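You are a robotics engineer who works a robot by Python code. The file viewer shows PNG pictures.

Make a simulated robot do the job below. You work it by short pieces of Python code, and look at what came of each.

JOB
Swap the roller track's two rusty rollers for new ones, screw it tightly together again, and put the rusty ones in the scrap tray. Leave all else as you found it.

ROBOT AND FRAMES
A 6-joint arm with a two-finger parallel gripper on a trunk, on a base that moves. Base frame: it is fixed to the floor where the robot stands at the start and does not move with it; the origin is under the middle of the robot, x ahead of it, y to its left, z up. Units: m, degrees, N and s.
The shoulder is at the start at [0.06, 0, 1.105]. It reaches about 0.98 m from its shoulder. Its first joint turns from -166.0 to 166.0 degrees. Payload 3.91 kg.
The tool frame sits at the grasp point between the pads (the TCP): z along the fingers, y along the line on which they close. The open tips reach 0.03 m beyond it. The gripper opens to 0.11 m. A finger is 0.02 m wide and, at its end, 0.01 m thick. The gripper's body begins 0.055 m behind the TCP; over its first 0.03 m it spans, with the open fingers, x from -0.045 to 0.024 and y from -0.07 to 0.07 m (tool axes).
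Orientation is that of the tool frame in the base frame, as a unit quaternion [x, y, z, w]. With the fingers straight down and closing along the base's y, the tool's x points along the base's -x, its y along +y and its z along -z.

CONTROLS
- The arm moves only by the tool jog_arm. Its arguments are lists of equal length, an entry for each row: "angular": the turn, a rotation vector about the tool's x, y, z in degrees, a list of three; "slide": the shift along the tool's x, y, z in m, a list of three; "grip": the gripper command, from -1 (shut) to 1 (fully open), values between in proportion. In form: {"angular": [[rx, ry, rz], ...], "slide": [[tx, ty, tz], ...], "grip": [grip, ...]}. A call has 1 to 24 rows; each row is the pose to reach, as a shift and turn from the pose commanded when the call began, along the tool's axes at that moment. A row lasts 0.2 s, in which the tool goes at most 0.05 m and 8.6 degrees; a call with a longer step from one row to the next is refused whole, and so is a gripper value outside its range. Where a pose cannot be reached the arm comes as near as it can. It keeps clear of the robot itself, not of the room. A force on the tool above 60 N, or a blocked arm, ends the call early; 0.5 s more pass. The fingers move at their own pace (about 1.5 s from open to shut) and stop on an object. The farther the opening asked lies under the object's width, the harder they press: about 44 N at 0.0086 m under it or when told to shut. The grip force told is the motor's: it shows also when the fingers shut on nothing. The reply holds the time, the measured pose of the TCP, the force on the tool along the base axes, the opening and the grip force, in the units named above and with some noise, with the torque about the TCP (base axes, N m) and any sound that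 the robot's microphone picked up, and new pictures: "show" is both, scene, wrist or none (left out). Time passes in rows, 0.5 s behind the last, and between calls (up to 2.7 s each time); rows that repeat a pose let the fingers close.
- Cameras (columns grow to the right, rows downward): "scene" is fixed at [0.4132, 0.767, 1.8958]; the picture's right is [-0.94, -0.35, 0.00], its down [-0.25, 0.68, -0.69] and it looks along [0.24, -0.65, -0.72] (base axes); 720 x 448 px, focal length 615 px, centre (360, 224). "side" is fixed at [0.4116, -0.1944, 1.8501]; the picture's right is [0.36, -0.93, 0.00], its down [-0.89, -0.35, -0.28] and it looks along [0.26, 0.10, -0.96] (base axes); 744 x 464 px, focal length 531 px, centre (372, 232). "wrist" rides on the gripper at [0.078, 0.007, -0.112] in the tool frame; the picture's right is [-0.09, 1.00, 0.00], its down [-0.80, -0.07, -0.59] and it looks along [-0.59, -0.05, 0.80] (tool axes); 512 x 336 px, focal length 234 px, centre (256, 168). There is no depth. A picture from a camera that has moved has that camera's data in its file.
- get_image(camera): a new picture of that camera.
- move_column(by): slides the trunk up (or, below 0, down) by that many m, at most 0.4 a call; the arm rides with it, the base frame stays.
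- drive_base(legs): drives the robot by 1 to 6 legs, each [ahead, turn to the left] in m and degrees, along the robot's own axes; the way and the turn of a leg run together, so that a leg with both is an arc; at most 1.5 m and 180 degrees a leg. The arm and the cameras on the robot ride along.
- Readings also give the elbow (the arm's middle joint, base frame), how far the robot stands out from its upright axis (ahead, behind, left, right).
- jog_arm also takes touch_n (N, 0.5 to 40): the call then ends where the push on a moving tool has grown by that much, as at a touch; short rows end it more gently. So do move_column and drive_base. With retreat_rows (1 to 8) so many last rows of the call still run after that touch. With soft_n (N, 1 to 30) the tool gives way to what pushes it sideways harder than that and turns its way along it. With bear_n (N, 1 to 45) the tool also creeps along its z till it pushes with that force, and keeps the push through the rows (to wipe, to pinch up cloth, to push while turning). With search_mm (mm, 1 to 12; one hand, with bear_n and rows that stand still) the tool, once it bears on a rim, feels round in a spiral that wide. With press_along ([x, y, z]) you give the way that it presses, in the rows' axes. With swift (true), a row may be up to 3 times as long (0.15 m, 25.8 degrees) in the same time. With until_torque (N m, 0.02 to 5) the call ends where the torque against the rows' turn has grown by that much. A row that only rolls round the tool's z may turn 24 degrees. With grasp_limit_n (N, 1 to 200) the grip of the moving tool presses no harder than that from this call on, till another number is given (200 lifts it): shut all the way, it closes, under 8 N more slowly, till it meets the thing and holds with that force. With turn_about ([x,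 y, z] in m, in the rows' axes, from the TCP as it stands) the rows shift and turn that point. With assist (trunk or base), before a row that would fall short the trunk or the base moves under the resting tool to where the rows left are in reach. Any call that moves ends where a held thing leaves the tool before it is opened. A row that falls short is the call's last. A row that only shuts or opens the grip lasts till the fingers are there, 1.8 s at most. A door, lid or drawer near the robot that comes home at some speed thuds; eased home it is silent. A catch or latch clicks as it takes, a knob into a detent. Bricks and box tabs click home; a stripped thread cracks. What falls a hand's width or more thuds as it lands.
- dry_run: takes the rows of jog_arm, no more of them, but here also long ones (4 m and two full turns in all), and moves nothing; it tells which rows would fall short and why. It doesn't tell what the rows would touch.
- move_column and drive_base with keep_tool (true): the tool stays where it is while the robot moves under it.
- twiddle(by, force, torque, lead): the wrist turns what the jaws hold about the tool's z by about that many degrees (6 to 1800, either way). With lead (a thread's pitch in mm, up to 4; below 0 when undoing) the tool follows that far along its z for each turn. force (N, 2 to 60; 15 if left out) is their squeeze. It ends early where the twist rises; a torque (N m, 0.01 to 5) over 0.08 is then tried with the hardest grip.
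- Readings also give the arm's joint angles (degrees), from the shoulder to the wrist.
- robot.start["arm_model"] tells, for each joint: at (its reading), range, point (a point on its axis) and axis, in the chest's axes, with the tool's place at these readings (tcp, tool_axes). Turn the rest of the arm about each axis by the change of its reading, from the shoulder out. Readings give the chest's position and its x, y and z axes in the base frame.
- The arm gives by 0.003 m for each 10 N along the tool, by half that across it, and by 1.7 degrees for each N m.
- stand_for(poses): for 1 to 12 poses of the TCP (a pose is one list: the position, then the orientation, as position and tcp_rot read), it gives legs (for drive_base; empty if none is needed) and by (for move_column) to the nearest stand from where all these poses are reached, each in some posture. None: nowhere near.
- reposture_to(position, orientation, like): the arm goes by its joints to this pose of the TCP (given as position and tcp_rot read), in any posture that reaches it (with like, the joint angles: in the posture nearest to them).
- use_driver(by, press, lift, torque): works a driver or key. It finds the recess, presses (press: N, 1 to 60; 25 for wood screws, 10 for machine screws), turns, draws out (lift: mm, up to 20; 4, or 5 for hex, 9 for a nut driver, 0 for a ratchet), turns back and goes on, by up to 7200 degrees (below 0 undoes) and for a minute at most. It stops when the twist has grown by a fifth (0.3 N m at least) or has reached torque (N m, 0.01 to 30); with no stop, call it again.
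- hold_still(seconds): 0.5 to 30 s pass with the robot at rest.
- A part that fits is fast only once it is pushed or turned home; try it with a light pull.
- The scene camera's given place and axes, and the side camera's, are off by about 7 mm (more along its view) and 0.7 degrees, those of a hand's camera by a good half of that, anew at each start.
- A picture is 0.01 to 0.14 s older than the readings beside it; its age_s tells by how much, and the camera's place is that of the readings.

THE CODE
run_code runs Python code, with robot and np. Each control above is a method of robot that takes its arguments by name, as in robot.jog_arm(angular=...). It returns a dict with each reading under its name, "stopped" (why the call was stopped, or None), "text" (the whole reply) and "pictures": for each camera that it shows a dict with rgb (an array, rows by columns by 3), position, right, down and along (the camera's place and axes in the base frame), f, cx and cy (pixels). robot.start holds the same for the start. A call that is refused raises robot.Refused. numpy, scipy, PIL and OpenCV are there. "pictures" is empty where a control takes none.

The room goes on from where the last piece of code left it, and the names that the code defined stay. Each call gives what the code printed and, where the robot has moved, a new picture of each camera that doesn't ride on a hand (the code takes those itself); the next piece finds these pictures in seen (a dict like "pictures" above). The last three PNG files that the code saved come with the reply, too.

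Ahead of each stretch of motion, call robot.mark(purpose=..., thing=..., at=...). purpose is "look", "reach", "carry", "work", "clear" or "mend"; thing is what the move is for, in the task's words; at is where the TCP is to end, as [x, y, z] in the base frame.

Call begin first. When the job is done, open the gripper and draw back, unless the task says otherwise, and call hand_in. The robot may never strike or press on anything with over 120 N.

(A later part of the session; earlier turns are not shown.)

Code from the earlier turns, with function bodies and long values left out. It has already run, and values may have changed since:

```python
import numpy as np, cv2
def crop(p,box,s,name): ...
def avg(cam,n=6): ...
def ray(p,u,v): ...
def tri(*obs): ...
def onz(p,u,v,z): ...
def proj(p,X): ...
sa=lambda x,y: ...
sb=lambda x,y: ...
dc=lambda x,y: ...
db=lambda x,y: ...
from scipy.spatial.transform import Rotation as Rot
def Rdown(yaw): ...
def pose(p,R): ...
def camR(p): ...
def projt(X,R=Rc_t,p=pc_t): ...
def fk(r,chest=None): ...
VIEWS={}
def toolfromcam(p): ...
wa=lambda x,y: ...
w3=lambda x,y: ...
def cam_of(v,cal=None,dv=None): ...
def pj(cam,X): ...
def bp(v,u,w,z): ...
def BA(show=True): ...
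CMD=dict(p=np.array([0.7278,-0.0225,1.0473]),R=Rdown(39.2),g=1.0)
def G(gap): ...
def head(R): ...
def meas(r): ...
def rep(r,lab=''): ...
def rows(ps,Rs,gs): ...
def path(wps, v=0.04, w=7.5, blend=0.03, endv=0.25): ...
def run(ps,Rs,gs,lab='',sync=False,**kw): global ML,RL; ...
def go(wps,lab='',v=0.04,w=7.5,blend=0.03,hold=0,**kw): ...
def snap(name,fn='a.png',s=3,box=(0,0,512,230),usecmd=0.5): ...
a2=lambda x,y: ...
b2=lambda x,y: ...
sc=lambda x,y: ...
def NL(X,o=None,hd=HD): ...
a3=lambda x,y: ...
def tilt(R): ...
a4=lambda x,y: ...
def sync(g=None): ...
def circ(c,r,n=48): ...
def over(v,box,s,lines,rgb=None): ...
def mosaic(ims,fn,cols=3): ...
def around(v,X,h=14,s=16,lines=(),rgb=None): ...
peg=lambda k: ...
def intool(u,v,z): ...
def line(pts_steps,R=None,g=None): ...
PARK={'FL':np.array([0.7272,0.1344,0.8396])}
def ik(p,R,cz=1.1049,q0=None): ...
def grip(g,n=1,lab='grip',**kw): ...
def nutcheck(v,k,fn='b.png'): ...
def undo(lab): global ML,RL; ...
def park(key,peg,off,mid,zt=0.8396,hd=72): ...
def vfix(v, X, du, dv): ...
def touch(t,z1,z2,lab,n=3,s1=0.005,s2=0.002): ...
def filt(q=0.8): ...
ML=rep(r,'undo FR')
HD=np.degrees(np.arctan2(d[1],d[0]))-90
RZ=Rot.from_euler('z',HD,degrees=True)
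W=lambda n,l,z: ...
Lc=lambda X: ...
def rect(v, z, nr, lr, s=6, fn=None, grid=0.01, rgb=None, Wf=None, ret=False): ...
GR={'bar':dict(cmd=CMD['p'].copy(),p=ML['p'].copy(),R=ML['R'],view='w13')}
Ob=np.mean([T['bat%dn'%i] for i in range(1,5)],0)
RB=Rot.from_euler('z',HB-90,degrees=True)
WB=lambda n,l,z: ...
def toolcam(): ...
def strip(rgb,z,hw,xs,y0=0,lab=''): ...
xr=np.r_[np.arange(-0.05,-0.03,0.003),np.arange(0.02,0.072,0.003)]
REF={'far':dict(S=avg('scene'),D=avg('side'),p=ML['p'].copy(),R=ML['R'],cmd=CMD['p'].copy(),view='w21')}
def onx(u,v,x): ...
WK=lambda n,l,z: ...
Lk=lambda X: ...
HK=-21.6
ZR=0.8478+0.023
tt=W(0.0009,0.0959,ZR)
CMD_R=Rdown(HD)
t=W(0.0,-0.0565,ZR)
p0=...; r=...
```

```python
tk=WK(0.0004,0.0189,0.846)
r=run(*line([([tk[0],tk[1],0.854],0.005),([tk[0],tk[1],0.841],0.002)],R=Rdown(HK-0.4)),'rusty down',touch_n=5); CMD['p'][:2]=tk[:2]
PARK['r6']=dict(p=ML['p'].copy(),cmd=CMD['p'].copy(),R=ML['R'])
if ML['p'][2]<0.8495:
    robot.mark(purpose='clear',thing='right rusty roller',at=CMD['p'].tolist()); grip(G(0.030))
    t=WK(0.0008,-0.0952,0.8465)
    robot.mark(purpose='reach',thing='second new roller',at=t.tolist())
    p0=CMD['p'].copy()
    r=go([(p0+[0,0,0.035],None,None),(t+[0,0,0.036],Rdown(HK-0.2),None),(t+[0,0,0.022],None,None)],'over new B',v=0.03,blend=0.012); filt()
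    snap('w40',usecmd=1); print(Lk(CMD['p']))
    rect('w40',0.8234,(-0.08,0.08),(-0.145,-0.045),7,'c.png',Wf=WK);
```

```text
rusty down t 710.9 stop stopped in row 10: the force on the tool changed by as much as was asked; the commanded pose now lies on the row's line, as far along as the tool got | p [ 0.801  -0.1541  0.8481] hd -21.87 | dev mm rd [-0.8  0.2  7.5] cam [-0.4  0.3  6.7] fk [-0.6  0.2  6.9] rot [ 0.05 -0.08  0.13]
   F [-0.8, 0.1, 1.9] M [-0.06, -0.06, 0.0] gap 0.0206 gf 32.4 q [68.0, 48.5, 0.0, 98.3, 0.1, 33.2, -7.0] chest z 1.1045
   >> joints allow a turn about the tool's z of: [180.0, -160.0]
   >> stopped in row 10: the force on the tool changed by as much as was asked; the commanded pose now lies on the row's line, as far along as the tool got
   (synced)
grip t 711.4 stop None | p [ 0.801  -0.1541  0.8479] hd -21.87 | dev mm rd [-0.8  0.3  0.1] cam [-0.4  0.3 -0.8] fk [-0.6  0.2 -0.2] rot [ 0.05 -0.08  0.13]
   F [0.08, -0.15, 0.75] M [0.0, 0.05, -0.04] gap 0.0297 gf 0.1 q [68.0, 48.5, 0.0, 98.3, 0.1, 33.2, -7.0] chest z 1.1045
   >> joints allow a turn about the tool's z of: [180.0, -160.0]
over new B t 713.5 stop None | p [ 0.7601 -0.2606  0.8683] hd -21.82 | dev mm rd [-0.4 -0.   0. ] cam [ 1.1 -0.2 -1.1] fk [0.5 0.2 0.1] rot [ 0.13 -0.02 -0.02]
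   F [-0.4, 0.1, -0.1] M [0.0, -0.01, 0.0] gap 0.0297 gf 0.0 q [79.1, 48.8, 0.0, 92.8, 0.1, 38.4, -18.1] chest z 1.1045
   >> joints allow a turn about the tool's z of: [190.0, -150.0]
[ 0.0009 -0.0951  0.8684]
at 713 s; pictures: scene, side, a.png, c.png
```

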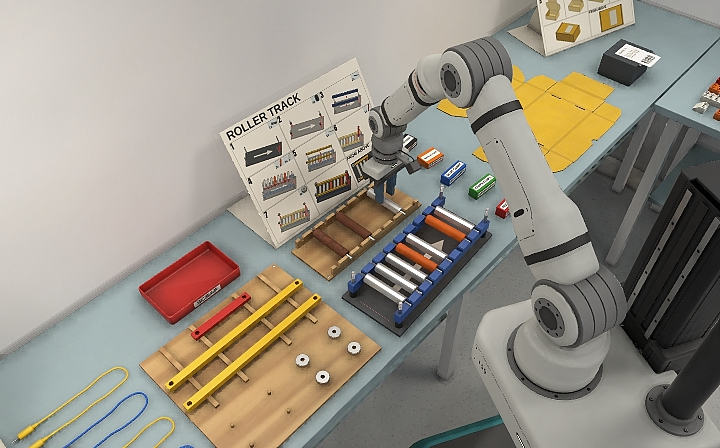

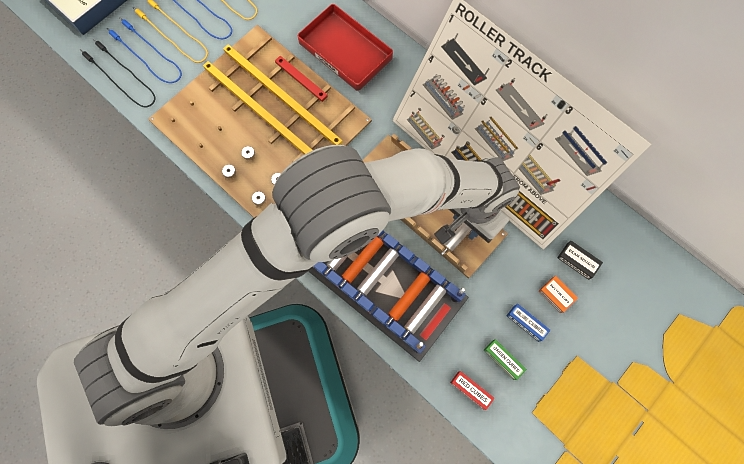

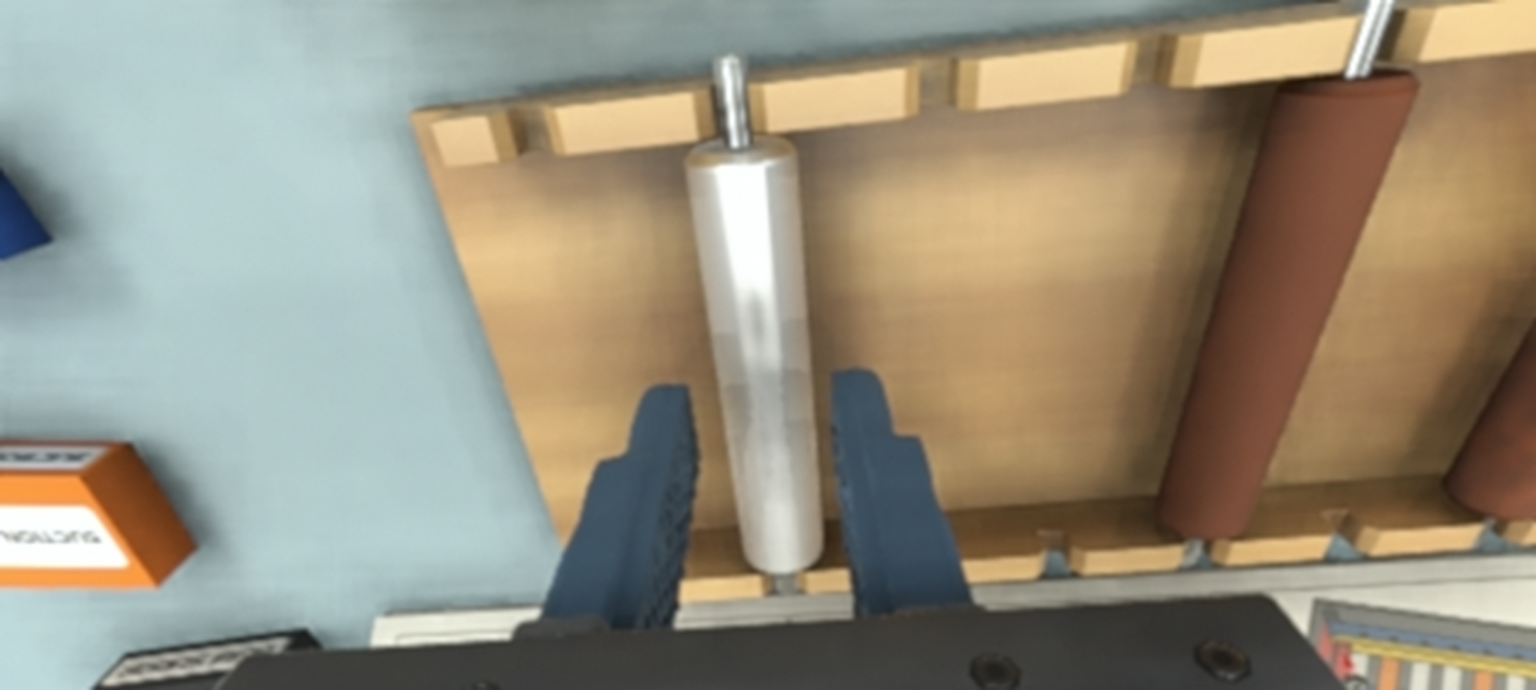

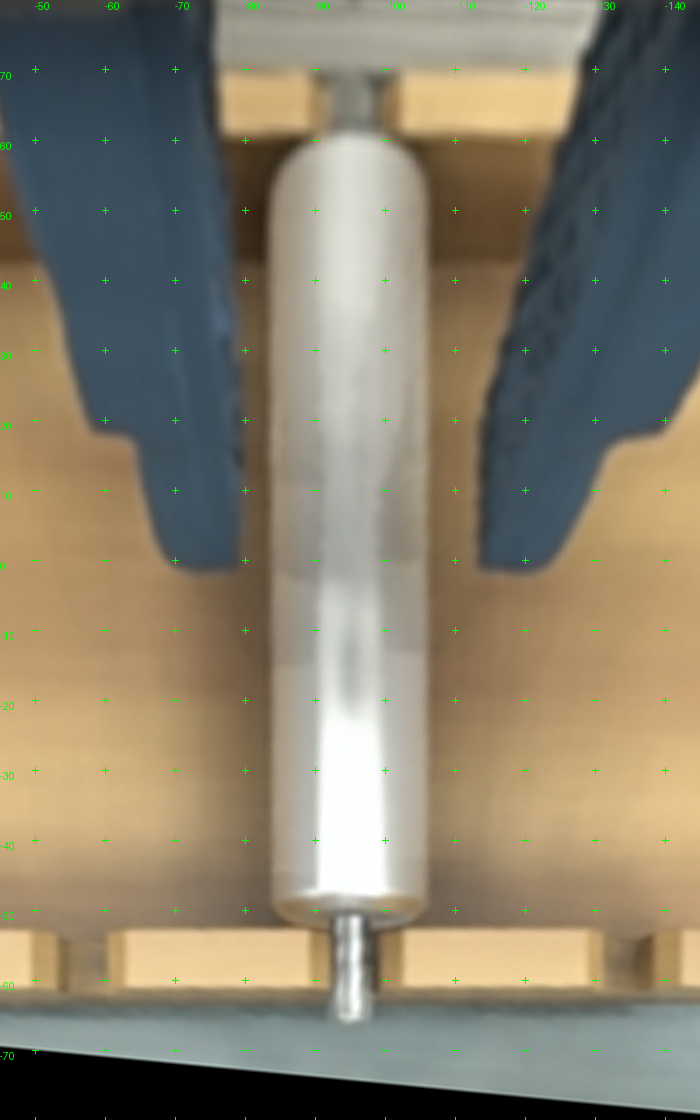

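```python
t=WK(0.0007,-0.0948,0.8462)
r=go([(t,Rdown(HK-0.05),None)],'at new B',v=0.015); filt(0.4)
r=grip(-1,1,'grip roller',grasp_limit_n=35)
tt=W(0.0003,-0.0566,ZR)
robot.mark(purpose='carry',thing='second new roller',at=tt.tolist())
p0=CMD['p'].copy()
r=go([(p0+[0,0,0.02],None,None),(p0+[-0.012,0.008,0.065],None,None),(tt+[0.015,-0.009,0.052],Rdown(HD),None),(tt+[0,0,0.04],None,None),(tt+[0,0,0.0225],None,None)],'over seat 6',v=0.028,blend=0.012); filt()
snap('w41',usecmd=1); print(Lc(CMD['p']))
mosaic([rect(v,0.853,(-0.075,0.065),(-0.10,-0.01),7) for v in('w41','w38')],'b.png')
```

```text
at new B t 714.9 stop None | p [ 0.7591 -0.2604  0.8448] hd -21.35 | dev mm rd [-1.  -0.7 -1.8] cam [-0.   0.8 -1. ] fk [-1.1 -0.2 -1.2] rot [ 0.05 -0.02  0.3 ]
   F [-0.4, -0.1, -0.1] M [0.0, -0.03, 0.05] gap 0.0297 gf 0.1 q [79.2, 51.2, 0.0, 92.6, 0.1, 36.3, -18.6] chest z 1.1045
   >> joints allow a turn about the tool's z of: [190.0, -150.0]
grip roller t 715.6 stop None | p [ 0.7593 -0.2609  0.8456] hd -21.30 | dev mm rd [-0.4 -0.7 -0.4] cam [ 0.3 -0.5  1.1] fk [-0.3 -0.3  0.7] rot [ 0.03 -0.04  0.35]
   F [0.35, -0.15, 0.17] M [-0.01, 0.02, 0.02] gap 0.0207 gf 31.3 q [79.2, 51.1, 0.0, 92.6, 0.1, 36.3, -18.7] chest z 1.1045
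   >> joints allow a turn about the tool's z of: [190.0, -150.0]
over seat 6 t 718.2 stop None | p [ 0.6032 -0.1673  0.8925] hd -17.96 | dev mm rd [ 0.7  0.5 -1.1] cam [ 0.5  0.1 -1.1] fk [ 0.2  0.9 -0.1] rot [-0.06 -0.07 -0.1 ]
   F [0.6, -1.1, -0.8] M [-0.01, -0.01, -0.03] gap 0.0206 gf 31.0 q [83.2, 30.7, 0.0, 128.2, 0.0, 21.0, -26.0] chest z 1.1045
   >> joints allow a turn about the tool's z of: [200.0, -140.0]
[ 0.0005 -0.056   0.8927]
at 718 s; pictures: scene, side, a.png, b.png
```

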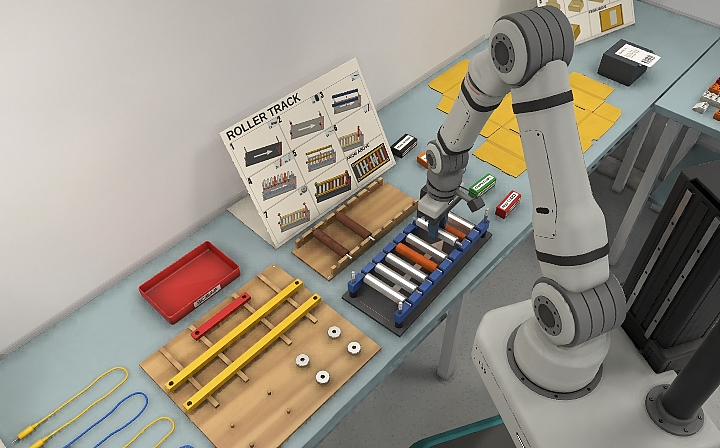

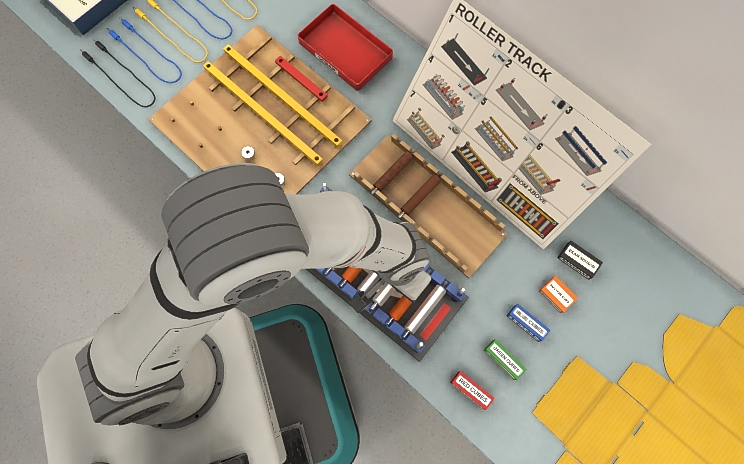

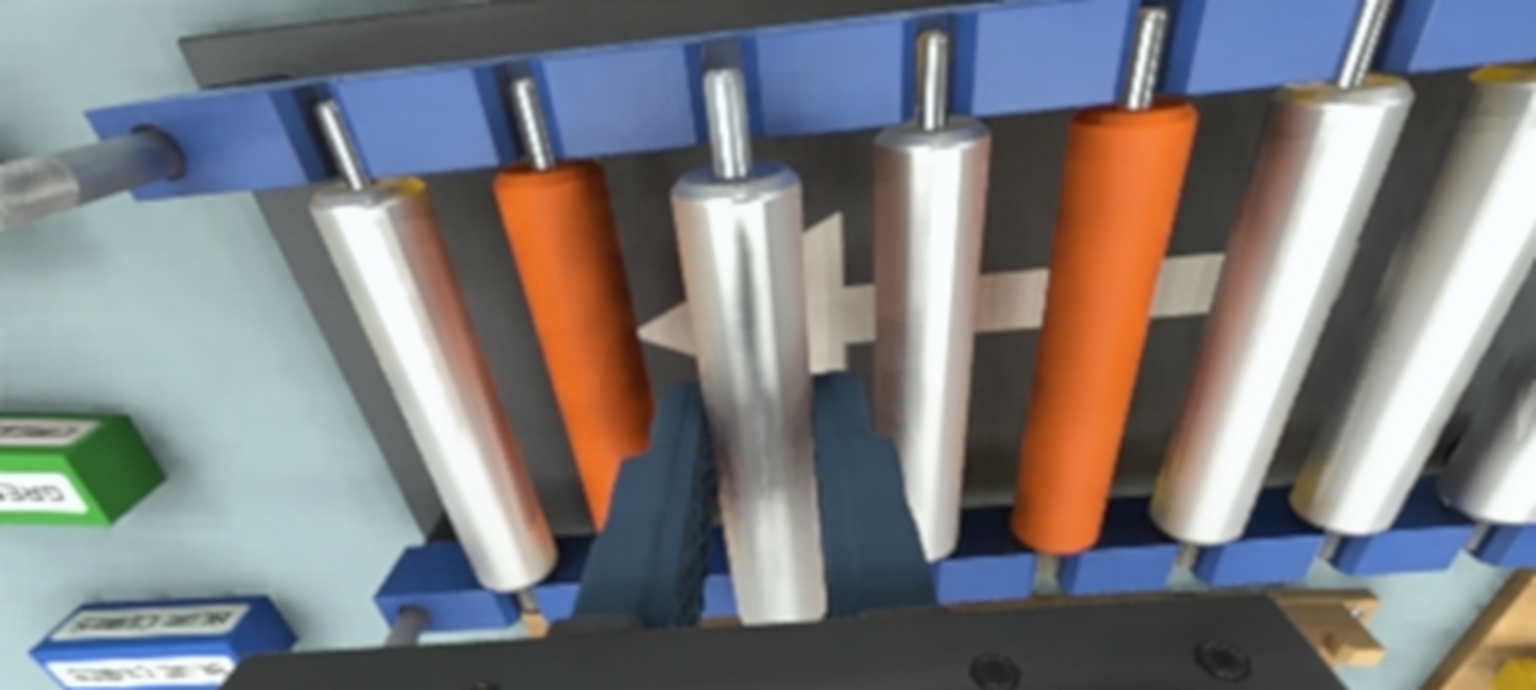

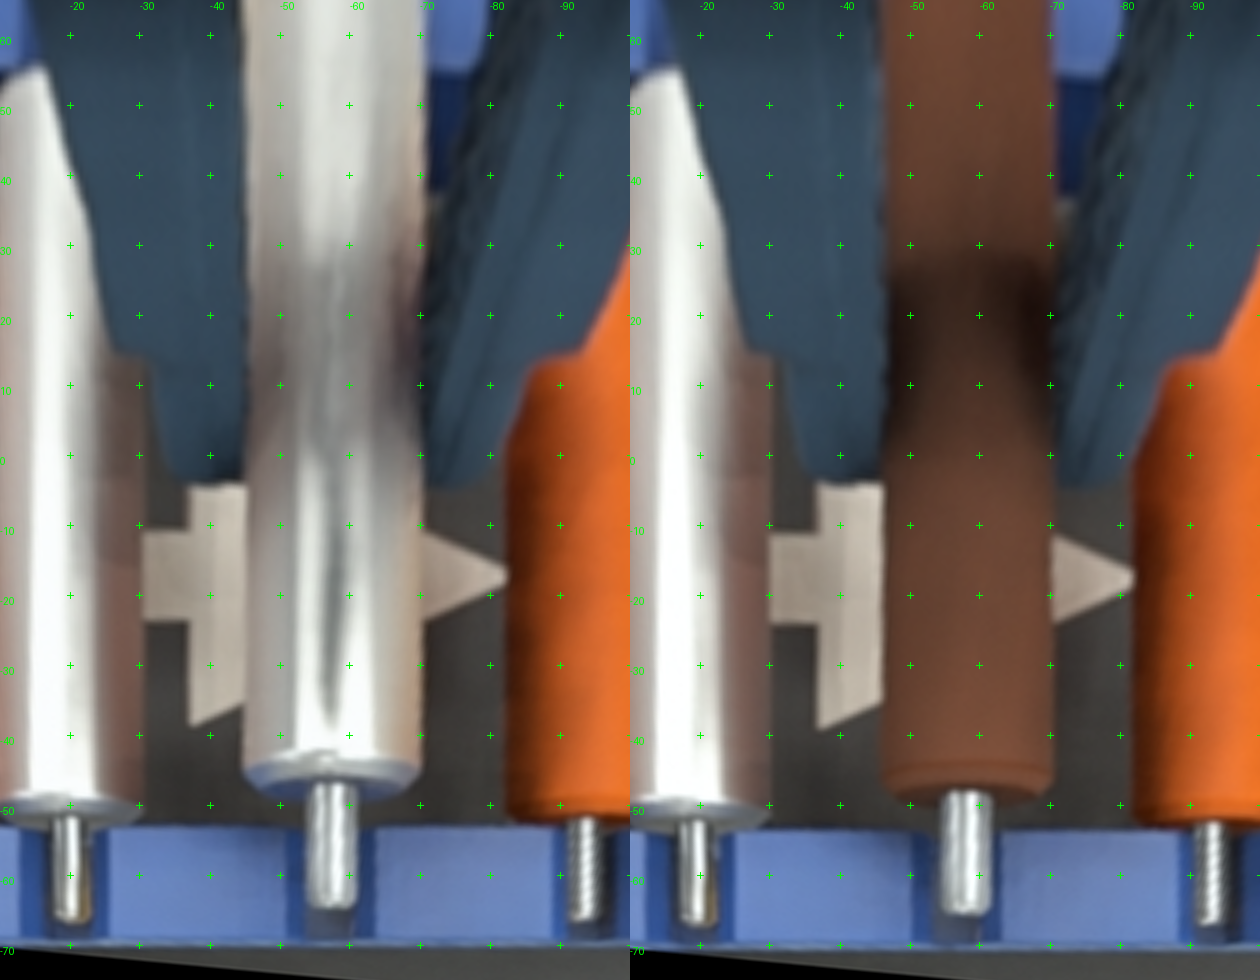

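```python
tt=W(-0.0002,-0.0566,ZR)
r=run(*line([([tt[0],tt[1],0.878],0.005),([tt[0],tt[1],0.865],0.002)]),'new B down',touch_n=5); CMD['p'][:2]=tt[:2]
if ML['p'][2]<0.872:
    robot.mark(purpose='clear',thing='second new roller',at=CMD['p'].tolist()); grip(G(0.028))
    snap('w42',fn='b.png',usecmd=0)
    t=VIEWS['w28']['p'].copy(); print(t)
    robot.mark(purpose='reach',thing='near yellow rail',at=t.tolist())
    p0=CMD['p'].copy()
    r=go([(p0+[0,0,0.04],None,None),(p0+[0.04,0.06,0.08],Rdown(0),None),([0.77,0.10,0.95],Rdown(50),None),(t+[-0.008,-0.012,0.06],Rdown(68.9),None),(t+[0,0,0.025],None,None)],'over near rail',v=0.04,blend=0.02); filt()
    snap('w43',usecmd=1)
    k=strip(VIEWS['w43']['rgb'],0.0205+CMD['p'][2]-t[2],0.008,np.arange(-0.06,0.072,0.004))
    mosaic([rect(v,0.8135,(-0.03,0.08),(-0.08,0.08),6,Wf=WB) for v in('w43','w28')],'c.png',1)
else: snap('w42',usecmd=0)
```

```text
new B down t 720.7 stop stopped in row 10: the force on the tool changed by as much as was asked; the commanded pose now lies on the row's line, as far along as the tool got | p [ 0.6015 -0.1681  0.8701] hd -17.94 | dev mm rd [-1.3 -0.8  5.5] cam [ 0.1 -0.1  5.1] fk [-0.5 -0.   4.7] rot [-0.06 -0.01 -0.07]
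   F [-0.1, 0.3, 1.4] M [0.01, 0.0, 0.03] gap 0.0206 gf 30.6 q [83.4, 34.1, 0.0, 128.0, 0.0, 17.9, -26.2] chest z 1.1045
   >> joints allow a turn about the tool's z of: [200.0, -140.0]
   >> stopped in row 10: the force on the tool changed by as much as was asked; the commanded pose now lies on the row's line, as far along as the tool got
   (synced)
grip t 721.3 stop None | p [ 0.6014 -0.168   0.8698] hd -17.94 | dev mm rd [-1.3 -0.8  0.2] cam [ 0.  -0.2 -0.2] fk [-0.8  0.2 -1.2] rot [-0.04  0.01 -0.07]
   F [0.32, 0.16, 0.17] M [0.01, -0.02, 0.0] gap 0.0275 gf 0.0 q [83.4, 34.2, 0.0, 128.0, 0.0, 17.9, -26.2] chest z 1.1045
   >> joints allow a turn about the tool's z of: [200.0, -140.0]
[0.8555 0.2293 0.8472]
over near rail t 725.2 stop None | p [0.8531 0.2293 0.871 ] hd 69.04 | dev mm rd [-2.3 -0.3 -0.6] cam [-2.3  0.2 -1.9] fk [-2.5  0.2 -1.5] rot [0.12 0.   0.14]
   F [0.1, 1.0, 0.2] M [-0.01, -0.01, 0.05] gap 0.0275 gf 0.1 q [27.3, 45.6, 0.0, 99.6, 0.2, 34.9, -57.2] chest z 1.1045
   >> joints allow a turn about the tool's z of: [230.0, -110.0]
 y0 -2.43 mm, slope -0.02 deg (-0.03, -0.01), width 16.13
at 725 s; pictures: scene, side, b.png, a.png, c.png
```

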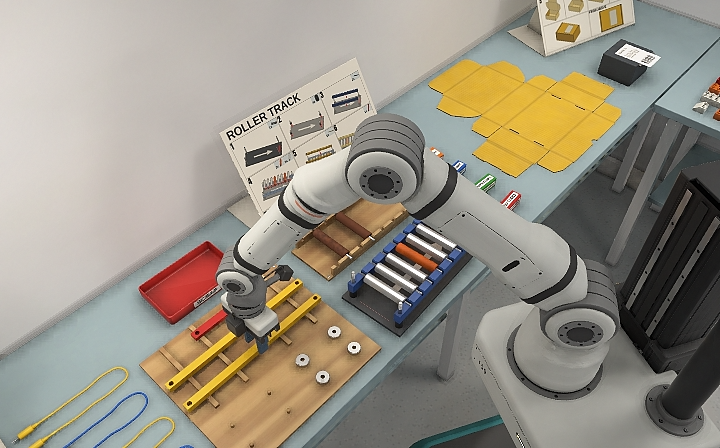

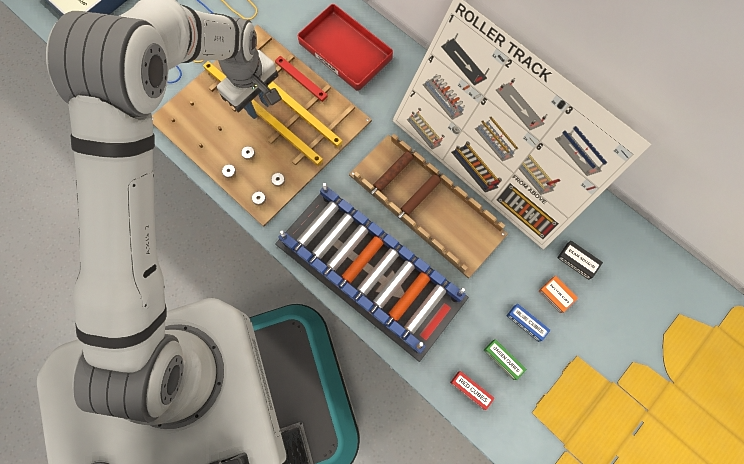

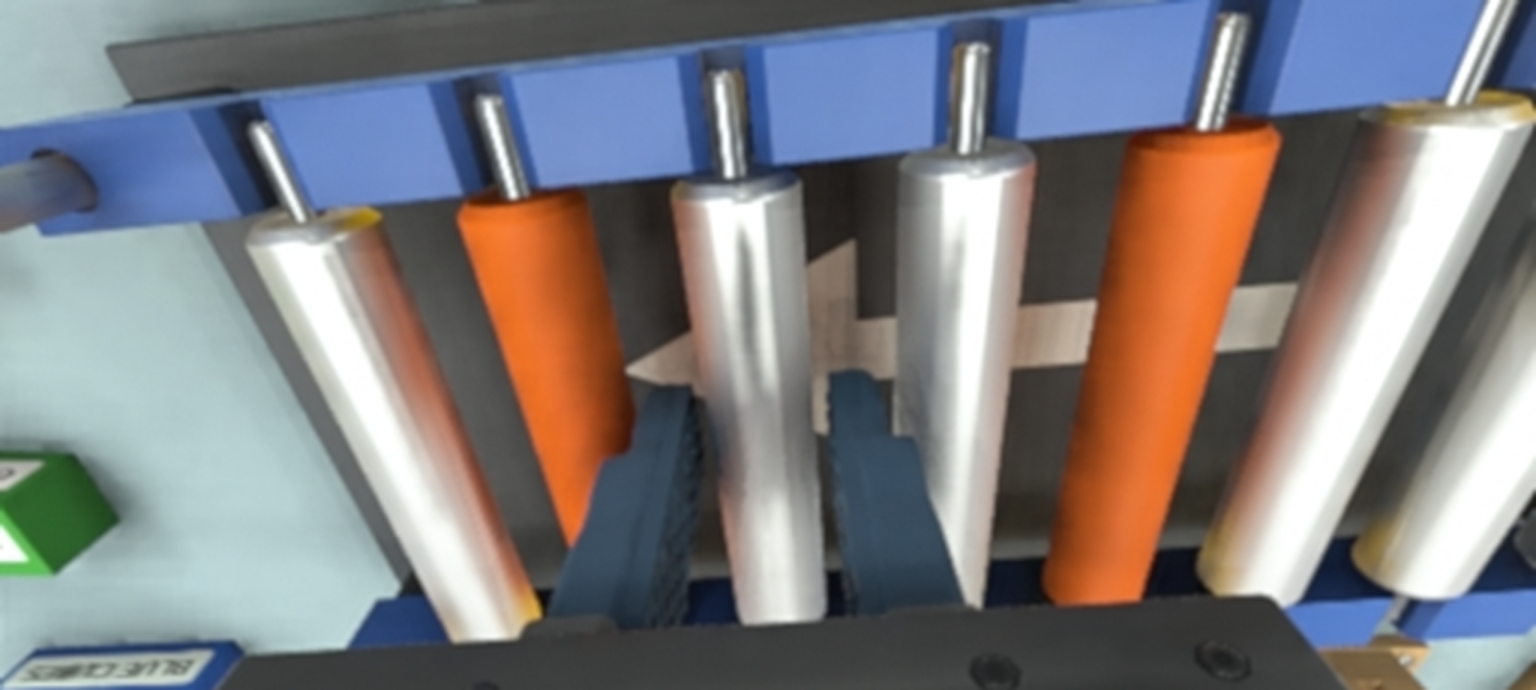

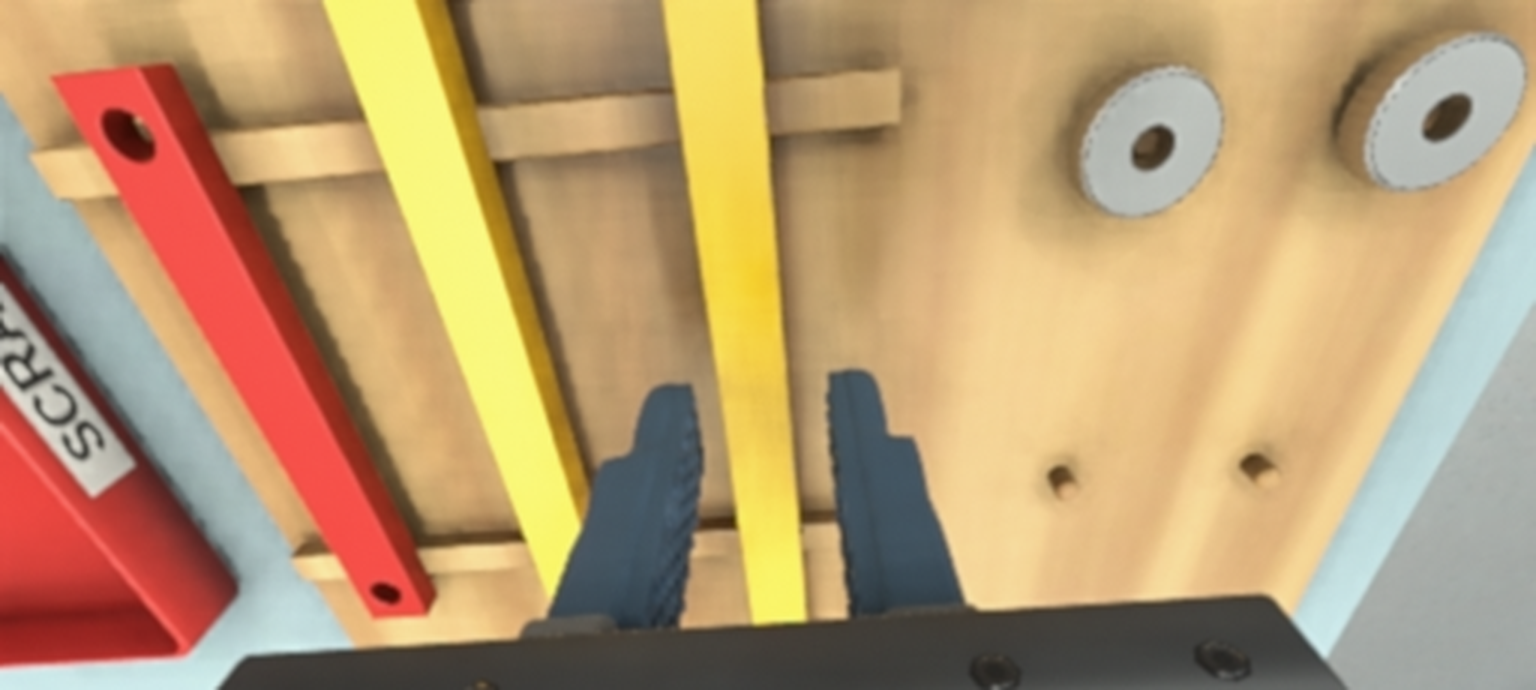

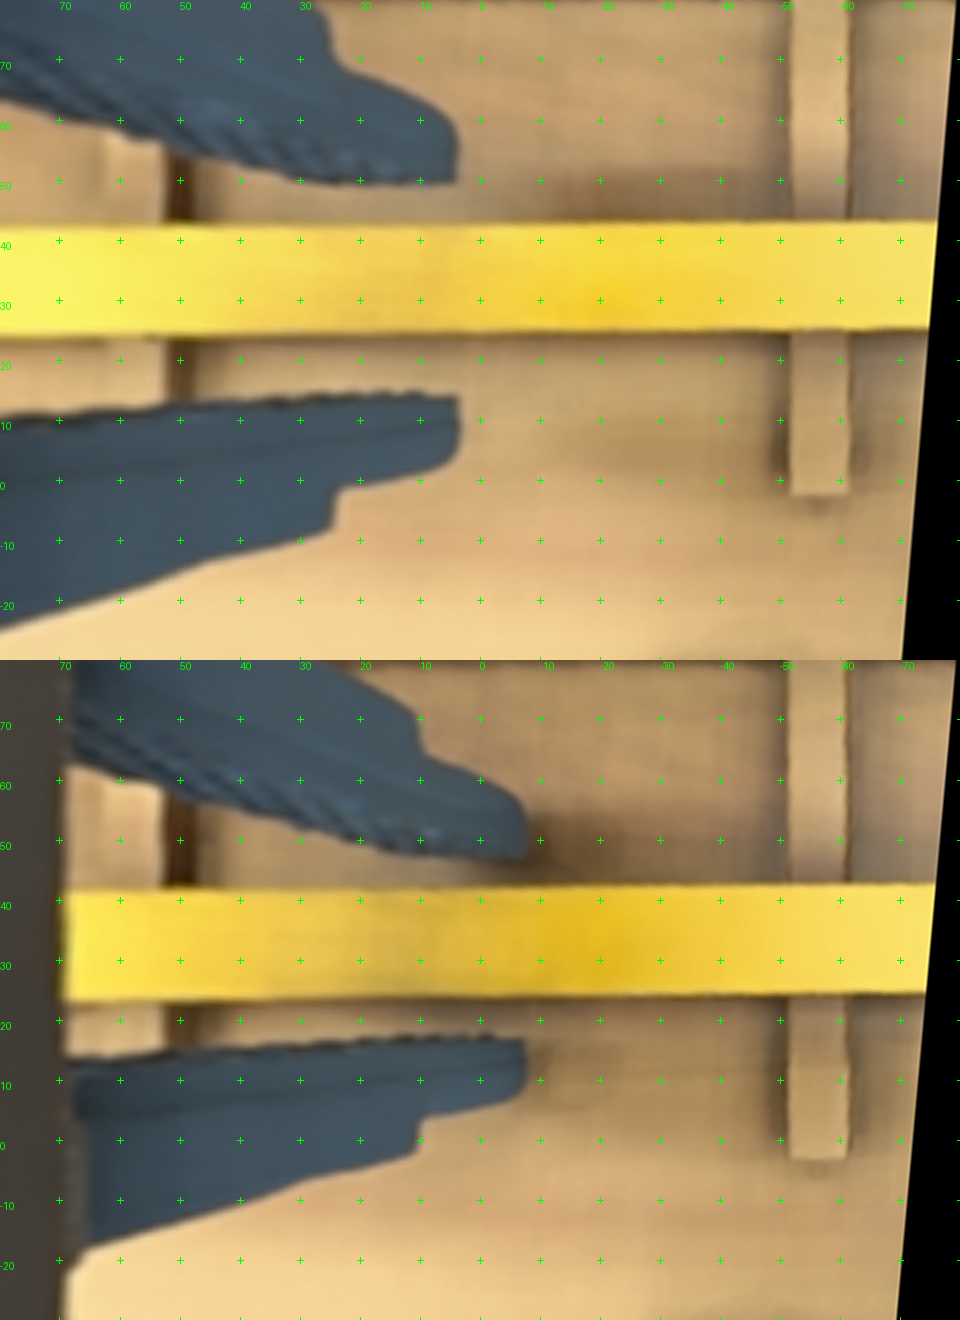

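```python
def reg(vA,vB,z,nr,lr,Wf,s=3):
    # shift (mm along n, l) of what is seen in vA against vB, on the plane z
    A,ns,ls=rect(vA,z,nr,lr,s,Wf=Wf,ret=True);B,_,_=rect(vB,z,nr,lr,s,Wf=Wf,ret=True)
    f=lambda I:(lambda g:cv2.GaussianBlur(g,(0,0),1.5)-cv2.GaussianBlur(g,(0,0),8))(cv2.cvtColor(I,cv2.COLOR_RGB2GRAY).astype(np.float32))
    M=np.eye(2,3,dtype=np.float32)
    cc,M=cv2.findTransformECC(f(B),f(A),M,cv2.MOTION_TRANSLATION,(3,100,1e-6),None,1)
    return np.array([-M[1,2]/s,-M[0,2]/s]).round(2),round(cc,3)
LB=lambda X: RB.inv().apply(np.array(X)-[Ob[0],Ob[1],0])
print(reg('w43','w28',0.8135,(-0.012,0.018),(-0.069,-0.044),WB))
t=VIEWS['w28']['p']+RB.apply([0.0005,-0.0002,0.0003])
r=go([(t,None,None)],'at near rail',v=0.015); filt(0.4)
snap('w44',fn=None,usecmd=1); strip(VIEWS['w44']['rgb'],0.0205,0.008,xr)
d,cc=reg('w44','w28',0.8135,(-0.012,0.018),(-0.069,-0.044),WB); print(d,cc,'tool against release place, mm',(LB(VIEWS['w44']['p'])-LB(VIEWS['w28']['p']))*1e3-[d[0],d[1],0])
```

```text
(array([ 0.52, -0.24], dtype=float32), 0.958)
at near rail t 726.3 stop None | p [0.8562 0.2296 0.8469] hd 69.04 | dev mm rd [ 0.6  1.1 -0.6] cam [ 0.   0.1 -0.3] fk [ 0.1  0.4 -0.8] rot [0.14 0.01 0.14]
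   F [-0.4, -0.5, 0.4] M [0.02, -0.03, 0.02] gap 0.0275 gf 0.1 q [27.4, 48.5, 0.0, 98.6, 0.3, 33.0, -57.4] chest z 1.1045
   >> joints allow a turn about the tool's z of: [230.0, -110.0]
 y0 0.18 mm, slope 0.10 deg (0.10, 0.11), width 16.26
[ 0.17 -0.16] 0.976 tool against release place, mm [ 0.3569  0.4407 -0.0973]
at 726 s; pictures: scene, side
```

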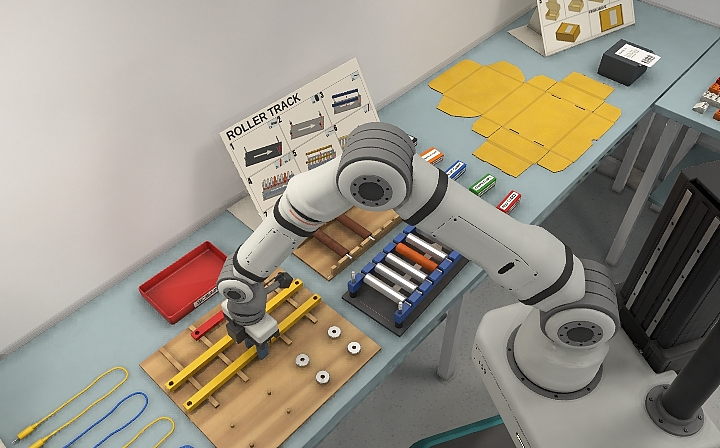

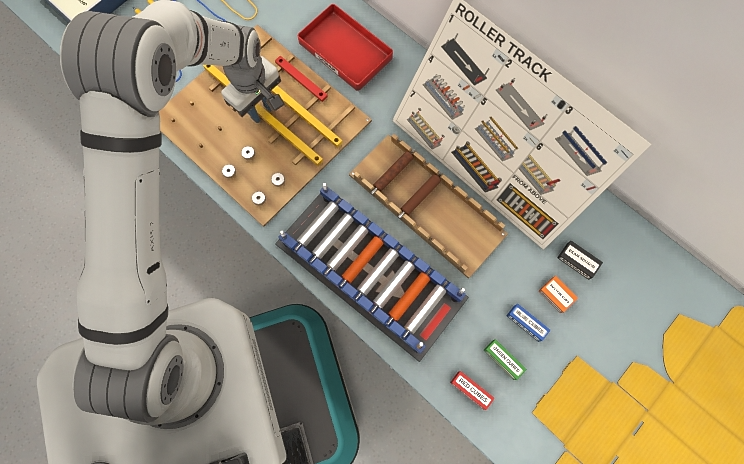

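```python
r=grip(-1,1,'grip rail',grasp_limit_n=200)
tt=REF['near']['p'].copy()
robot.mark(purpose='carry',thing='near yellow rail',at=GR['near']['p'].tolist())
p0=CMD['p'].copy()
r=go([(p0+[0,0,0.045],None,None),(p0+[-0.022,-0.028,0.10],None,None),(tt+[0.035,0.035,0.018],Rdown(72.0),None),(tt+[0,0,0.008],None,None),(tt,None,None)],'rail over studs',v=0.033,blend=0.018); filt()
snap('w45',usecmd=1); strip(VIEWS['w45']['rgb'],0.0205,0.008,xr)
def patchshift(A,B,c,h=5,mask=None):
    # shift in pixels of the patch round c in A against B
    s=6;box=lambda I:cv2.resize(I[c[1]-h-4:c[1]+h+5,c[0]-h-4:c[0]+h+5].astype(np.float32),None,fx=s,fy=s,interpolation=cv2.INTER_CUBIC)
    a=box(A);b=box(B)[4*s:-4*s,4*s:-4*s];R_=cv2.matchTemplate(a,b,cv2.TM_CCOEFF_NORMED);_,m,_,(x,y)=cv2.minMaxLoc(R_)
    dx=dy=0
    if 0<x<R_.shape[1]-1 and 0<y<R_.shape[0]-1:
        dx=0.5*(R_[y,x-1]-R_[y,x+1])/(R_[y,x-1]-2*R_[y,x]+R_[y,x+1]);dy=0.5*(R_[y-1,x]-R_[y+1,x])/(R_[y-1,x]-2*R_[y,x]+R_[y+1,x])
    return np.array([x+dx,y+dy])/s-4,m
def holes(key,n,hole_px):
    Sn=avg('scene',8);Dn=avg('side',8);z=REF[key]['p'][2]-0.0205;out={}
    for name,l in(('L',0.1654),('R',-0.1654)):
        X=W(n,l,z);J=[];b=[]
        for v,cur in(('S',Sn),('D',Dn)):
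            if (name,v) not in hole_px: continue
            c=np.array(hole_px[name,v]);d,m=patchshift(cur['rgb'],REF[key][v]['rgb'],c,3)
            Jv=np.array([pj(cam_of(v),X+RZ.apply(e)*1e-3)-pj(cam_of(v),X) for e in np.eye(3)]).T
            dz=(ML['p'][2]-REF[key]['p'][2])*1e3
            print(name,v,'px',d.round(2),'match %.3f'%m,'-> n,l mm',np.linalg.solve(Jv[:,:2],d-Jv[:,2]*dz).round(2));J.append(Jv);b.append(d)
        if len(J)==2: print(name,'3d',np.linalg.lstsq(np.vstack(J),np.concatenate(b),rcond=None)[0].round(2))
    return Sn,Dn
HP={'near':{('L','S'):(401,292),('R','S'):(489,201),('R','D'):(422,342)},'far':{('L','S'):(353,262),('R','S'):(443,178),('R','D'):(465,287)}}
Sn,Dn=holes('near',-0.062,HP['near'])
print('tool against ref',(Lc(ML['p'])-Lc(REF['near']['p']))*1e3,head(ML['R'])-head(REF['near']['R']),tilt(ML['R']),tilt(REF['near']['R']))
print('wrist reg',reg('w45','w27',0.853,(0.045,0.078),(-0.075,0.035),W),(Lc(VIEWS['w45']['p'])-Lc(VIEWS['w27']['p']))*1e3)
```

```text
grip rail t 727.1 stop None | p [0.8563 0.2295 0.8476] hd 69.01 | dev mm rd [-0.5  0.1  0.5] cam [ 0.4  0.4 -0.3] fk [0.9 0.  0.9] rot [ 0.12 -0.01  0.11]
   F [-0.07, -0.23, -0.11] M [0.04, 0.03, -0.02] gap 0.0149 gf 44.3 q [27.4, 48.4, 0.0, 98.5, 0.2, 33.1, -57.3] chest z 1.1045
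   >> joints allow a turn about the tool's z of: [230.0, -110.0]
rail over studs t 731.2 stop None | p [ 0.5615 -0.0968  0.9397] hd 72.27 | dev mm rd [ 0.5 -1.6  0.6] cam [ 2.1 -1.4  0.4] fk [ 0.9 -1.2  0.8] rot [0.06 0.16 0.27]
   F [1.0, -0.8, -0.9] M [0.02, 0.02, 0.0] gap 0.0149 gf 44.0 q [79.3, 17.6, 0.0, 140.8, -0.3, 21.8, -112.0] chest z 1.1045
   >> joints allow a turn about the tool's z of: [280.0, -60.0]
 y0 -0.29 mm, slope 0.16 deg (0.00, 0.33), width 16.03
L S px [ 0.05 -0.92] match 0.981 -> n,l mm [ 1.   -1.48]
R S px [-0.26 -0.86] match 0.952 -> n,l mm [ 1.61 -1.39]
R D px [ 1.67 -0.08] match 0.937 -> n,l mm [ 1.83 -2.14]
R 3d [ 1.93 -2.16 -0.15]
tool against ref [ 1.3291 -1.0454  0.6383] 0.18427686614212746 [-0.16  0.06] [ 0.03 -0.04]
wrist reg (array([-0.54,  0.27], dtype=float32), 0.901) [ 0.9029 -1.0538  0.372 ]
at 731 s; pictures: scene, side, a.png
```

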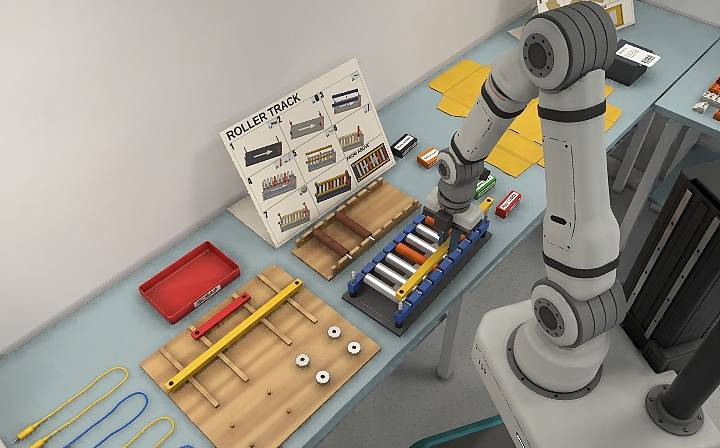

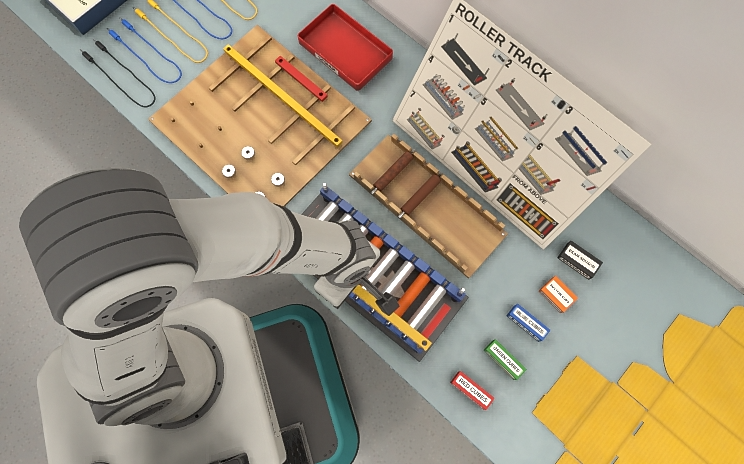

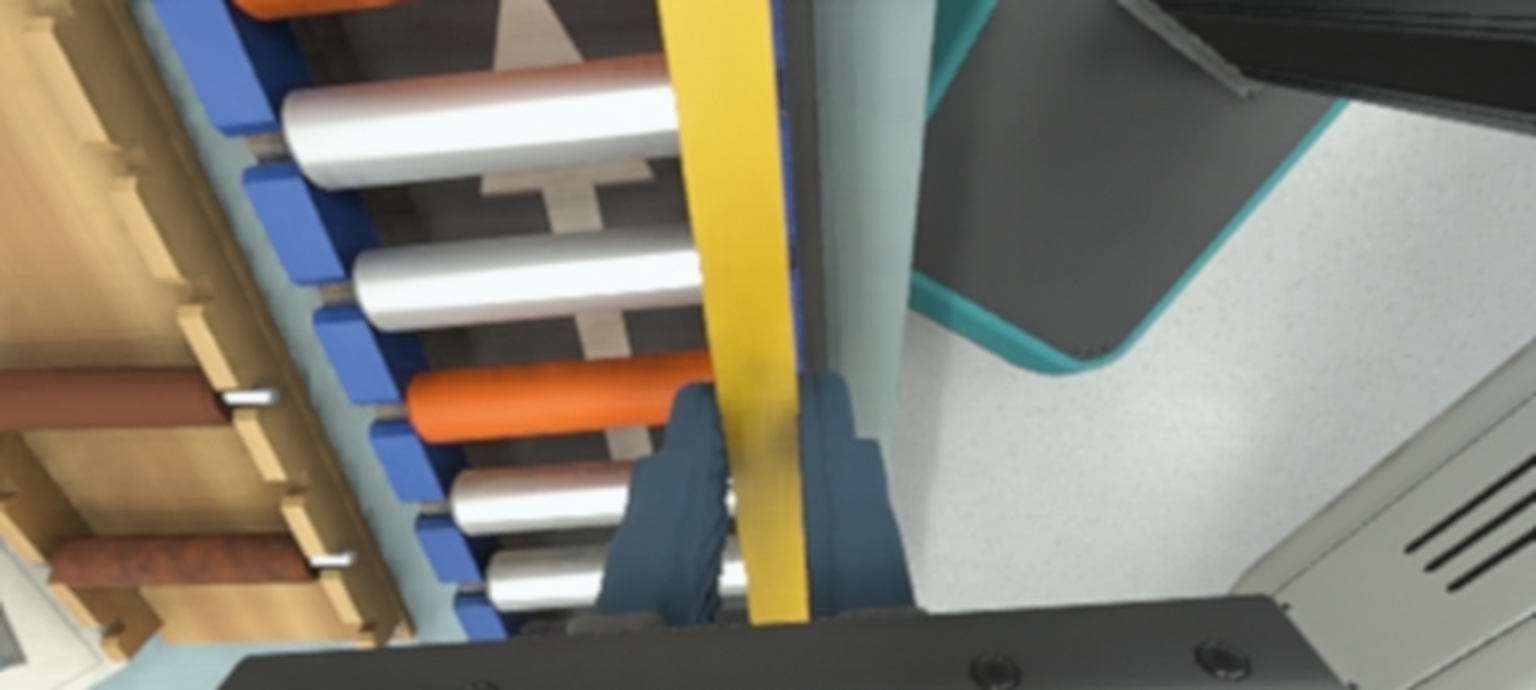

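```python
tt=CMD['p']+RZ.apply([-0.0014,0.0017,0]); Rn=Rot.from_euler('z',-0.15,degrees=True)*CMD['R']
r=run(*line([([tt[0],tt[1],0.936],0.002),([tt[0],tt[1],0.918],0.003),([tt[0],tt[1],0.895],0.005),([tt[0],tt[1],0.882],0.002)],R=Rn),'near rail on',touch_n=7); CMD['p'][:2]=tt[:2]
print(Lc(ML['p']),Lc(GR['near']['p']))
snap('w46',usecmd=0)
crop(avg('scene'),(375,185,515,335),8,'b.png')
```

```text
near rail on t 736.1 stop stopped in row 22: the force on the tool changed by as much as was asked; the commanded pose now lies on the row's line, as far along as the tool got | p [ 0.5611 -0.095   0.8877] hd 72.16 | dev mm rd [ 0.1 -1.3  5.6] cam [ 1.9 -0.9  5.6] fk [0.6 0.8 5.7] rot [0.12 0.12 0.31]
   F [0.7, 0.9, 2.8] M [0.34, -0.11, -0.01] gap 0.0149 gf 44.2 q [79.0, 26.4, 0.0, 141.5, -0.2, 12.3, -111.8] chest z 1.1045
   >> joints allow a turn about the tool's z of: [280.0, -60.0]
   >> stopped in row 22: the force on the tool changed by as much as was asked; the commanded pose now lies on the row's line, as far along as the tool got
   (synced)
[-0.0616 -0.      0.8877] [-0.0615 -0.0004  0.8872]
at 736 s; pictures: scene, side, a.png, b.png
```

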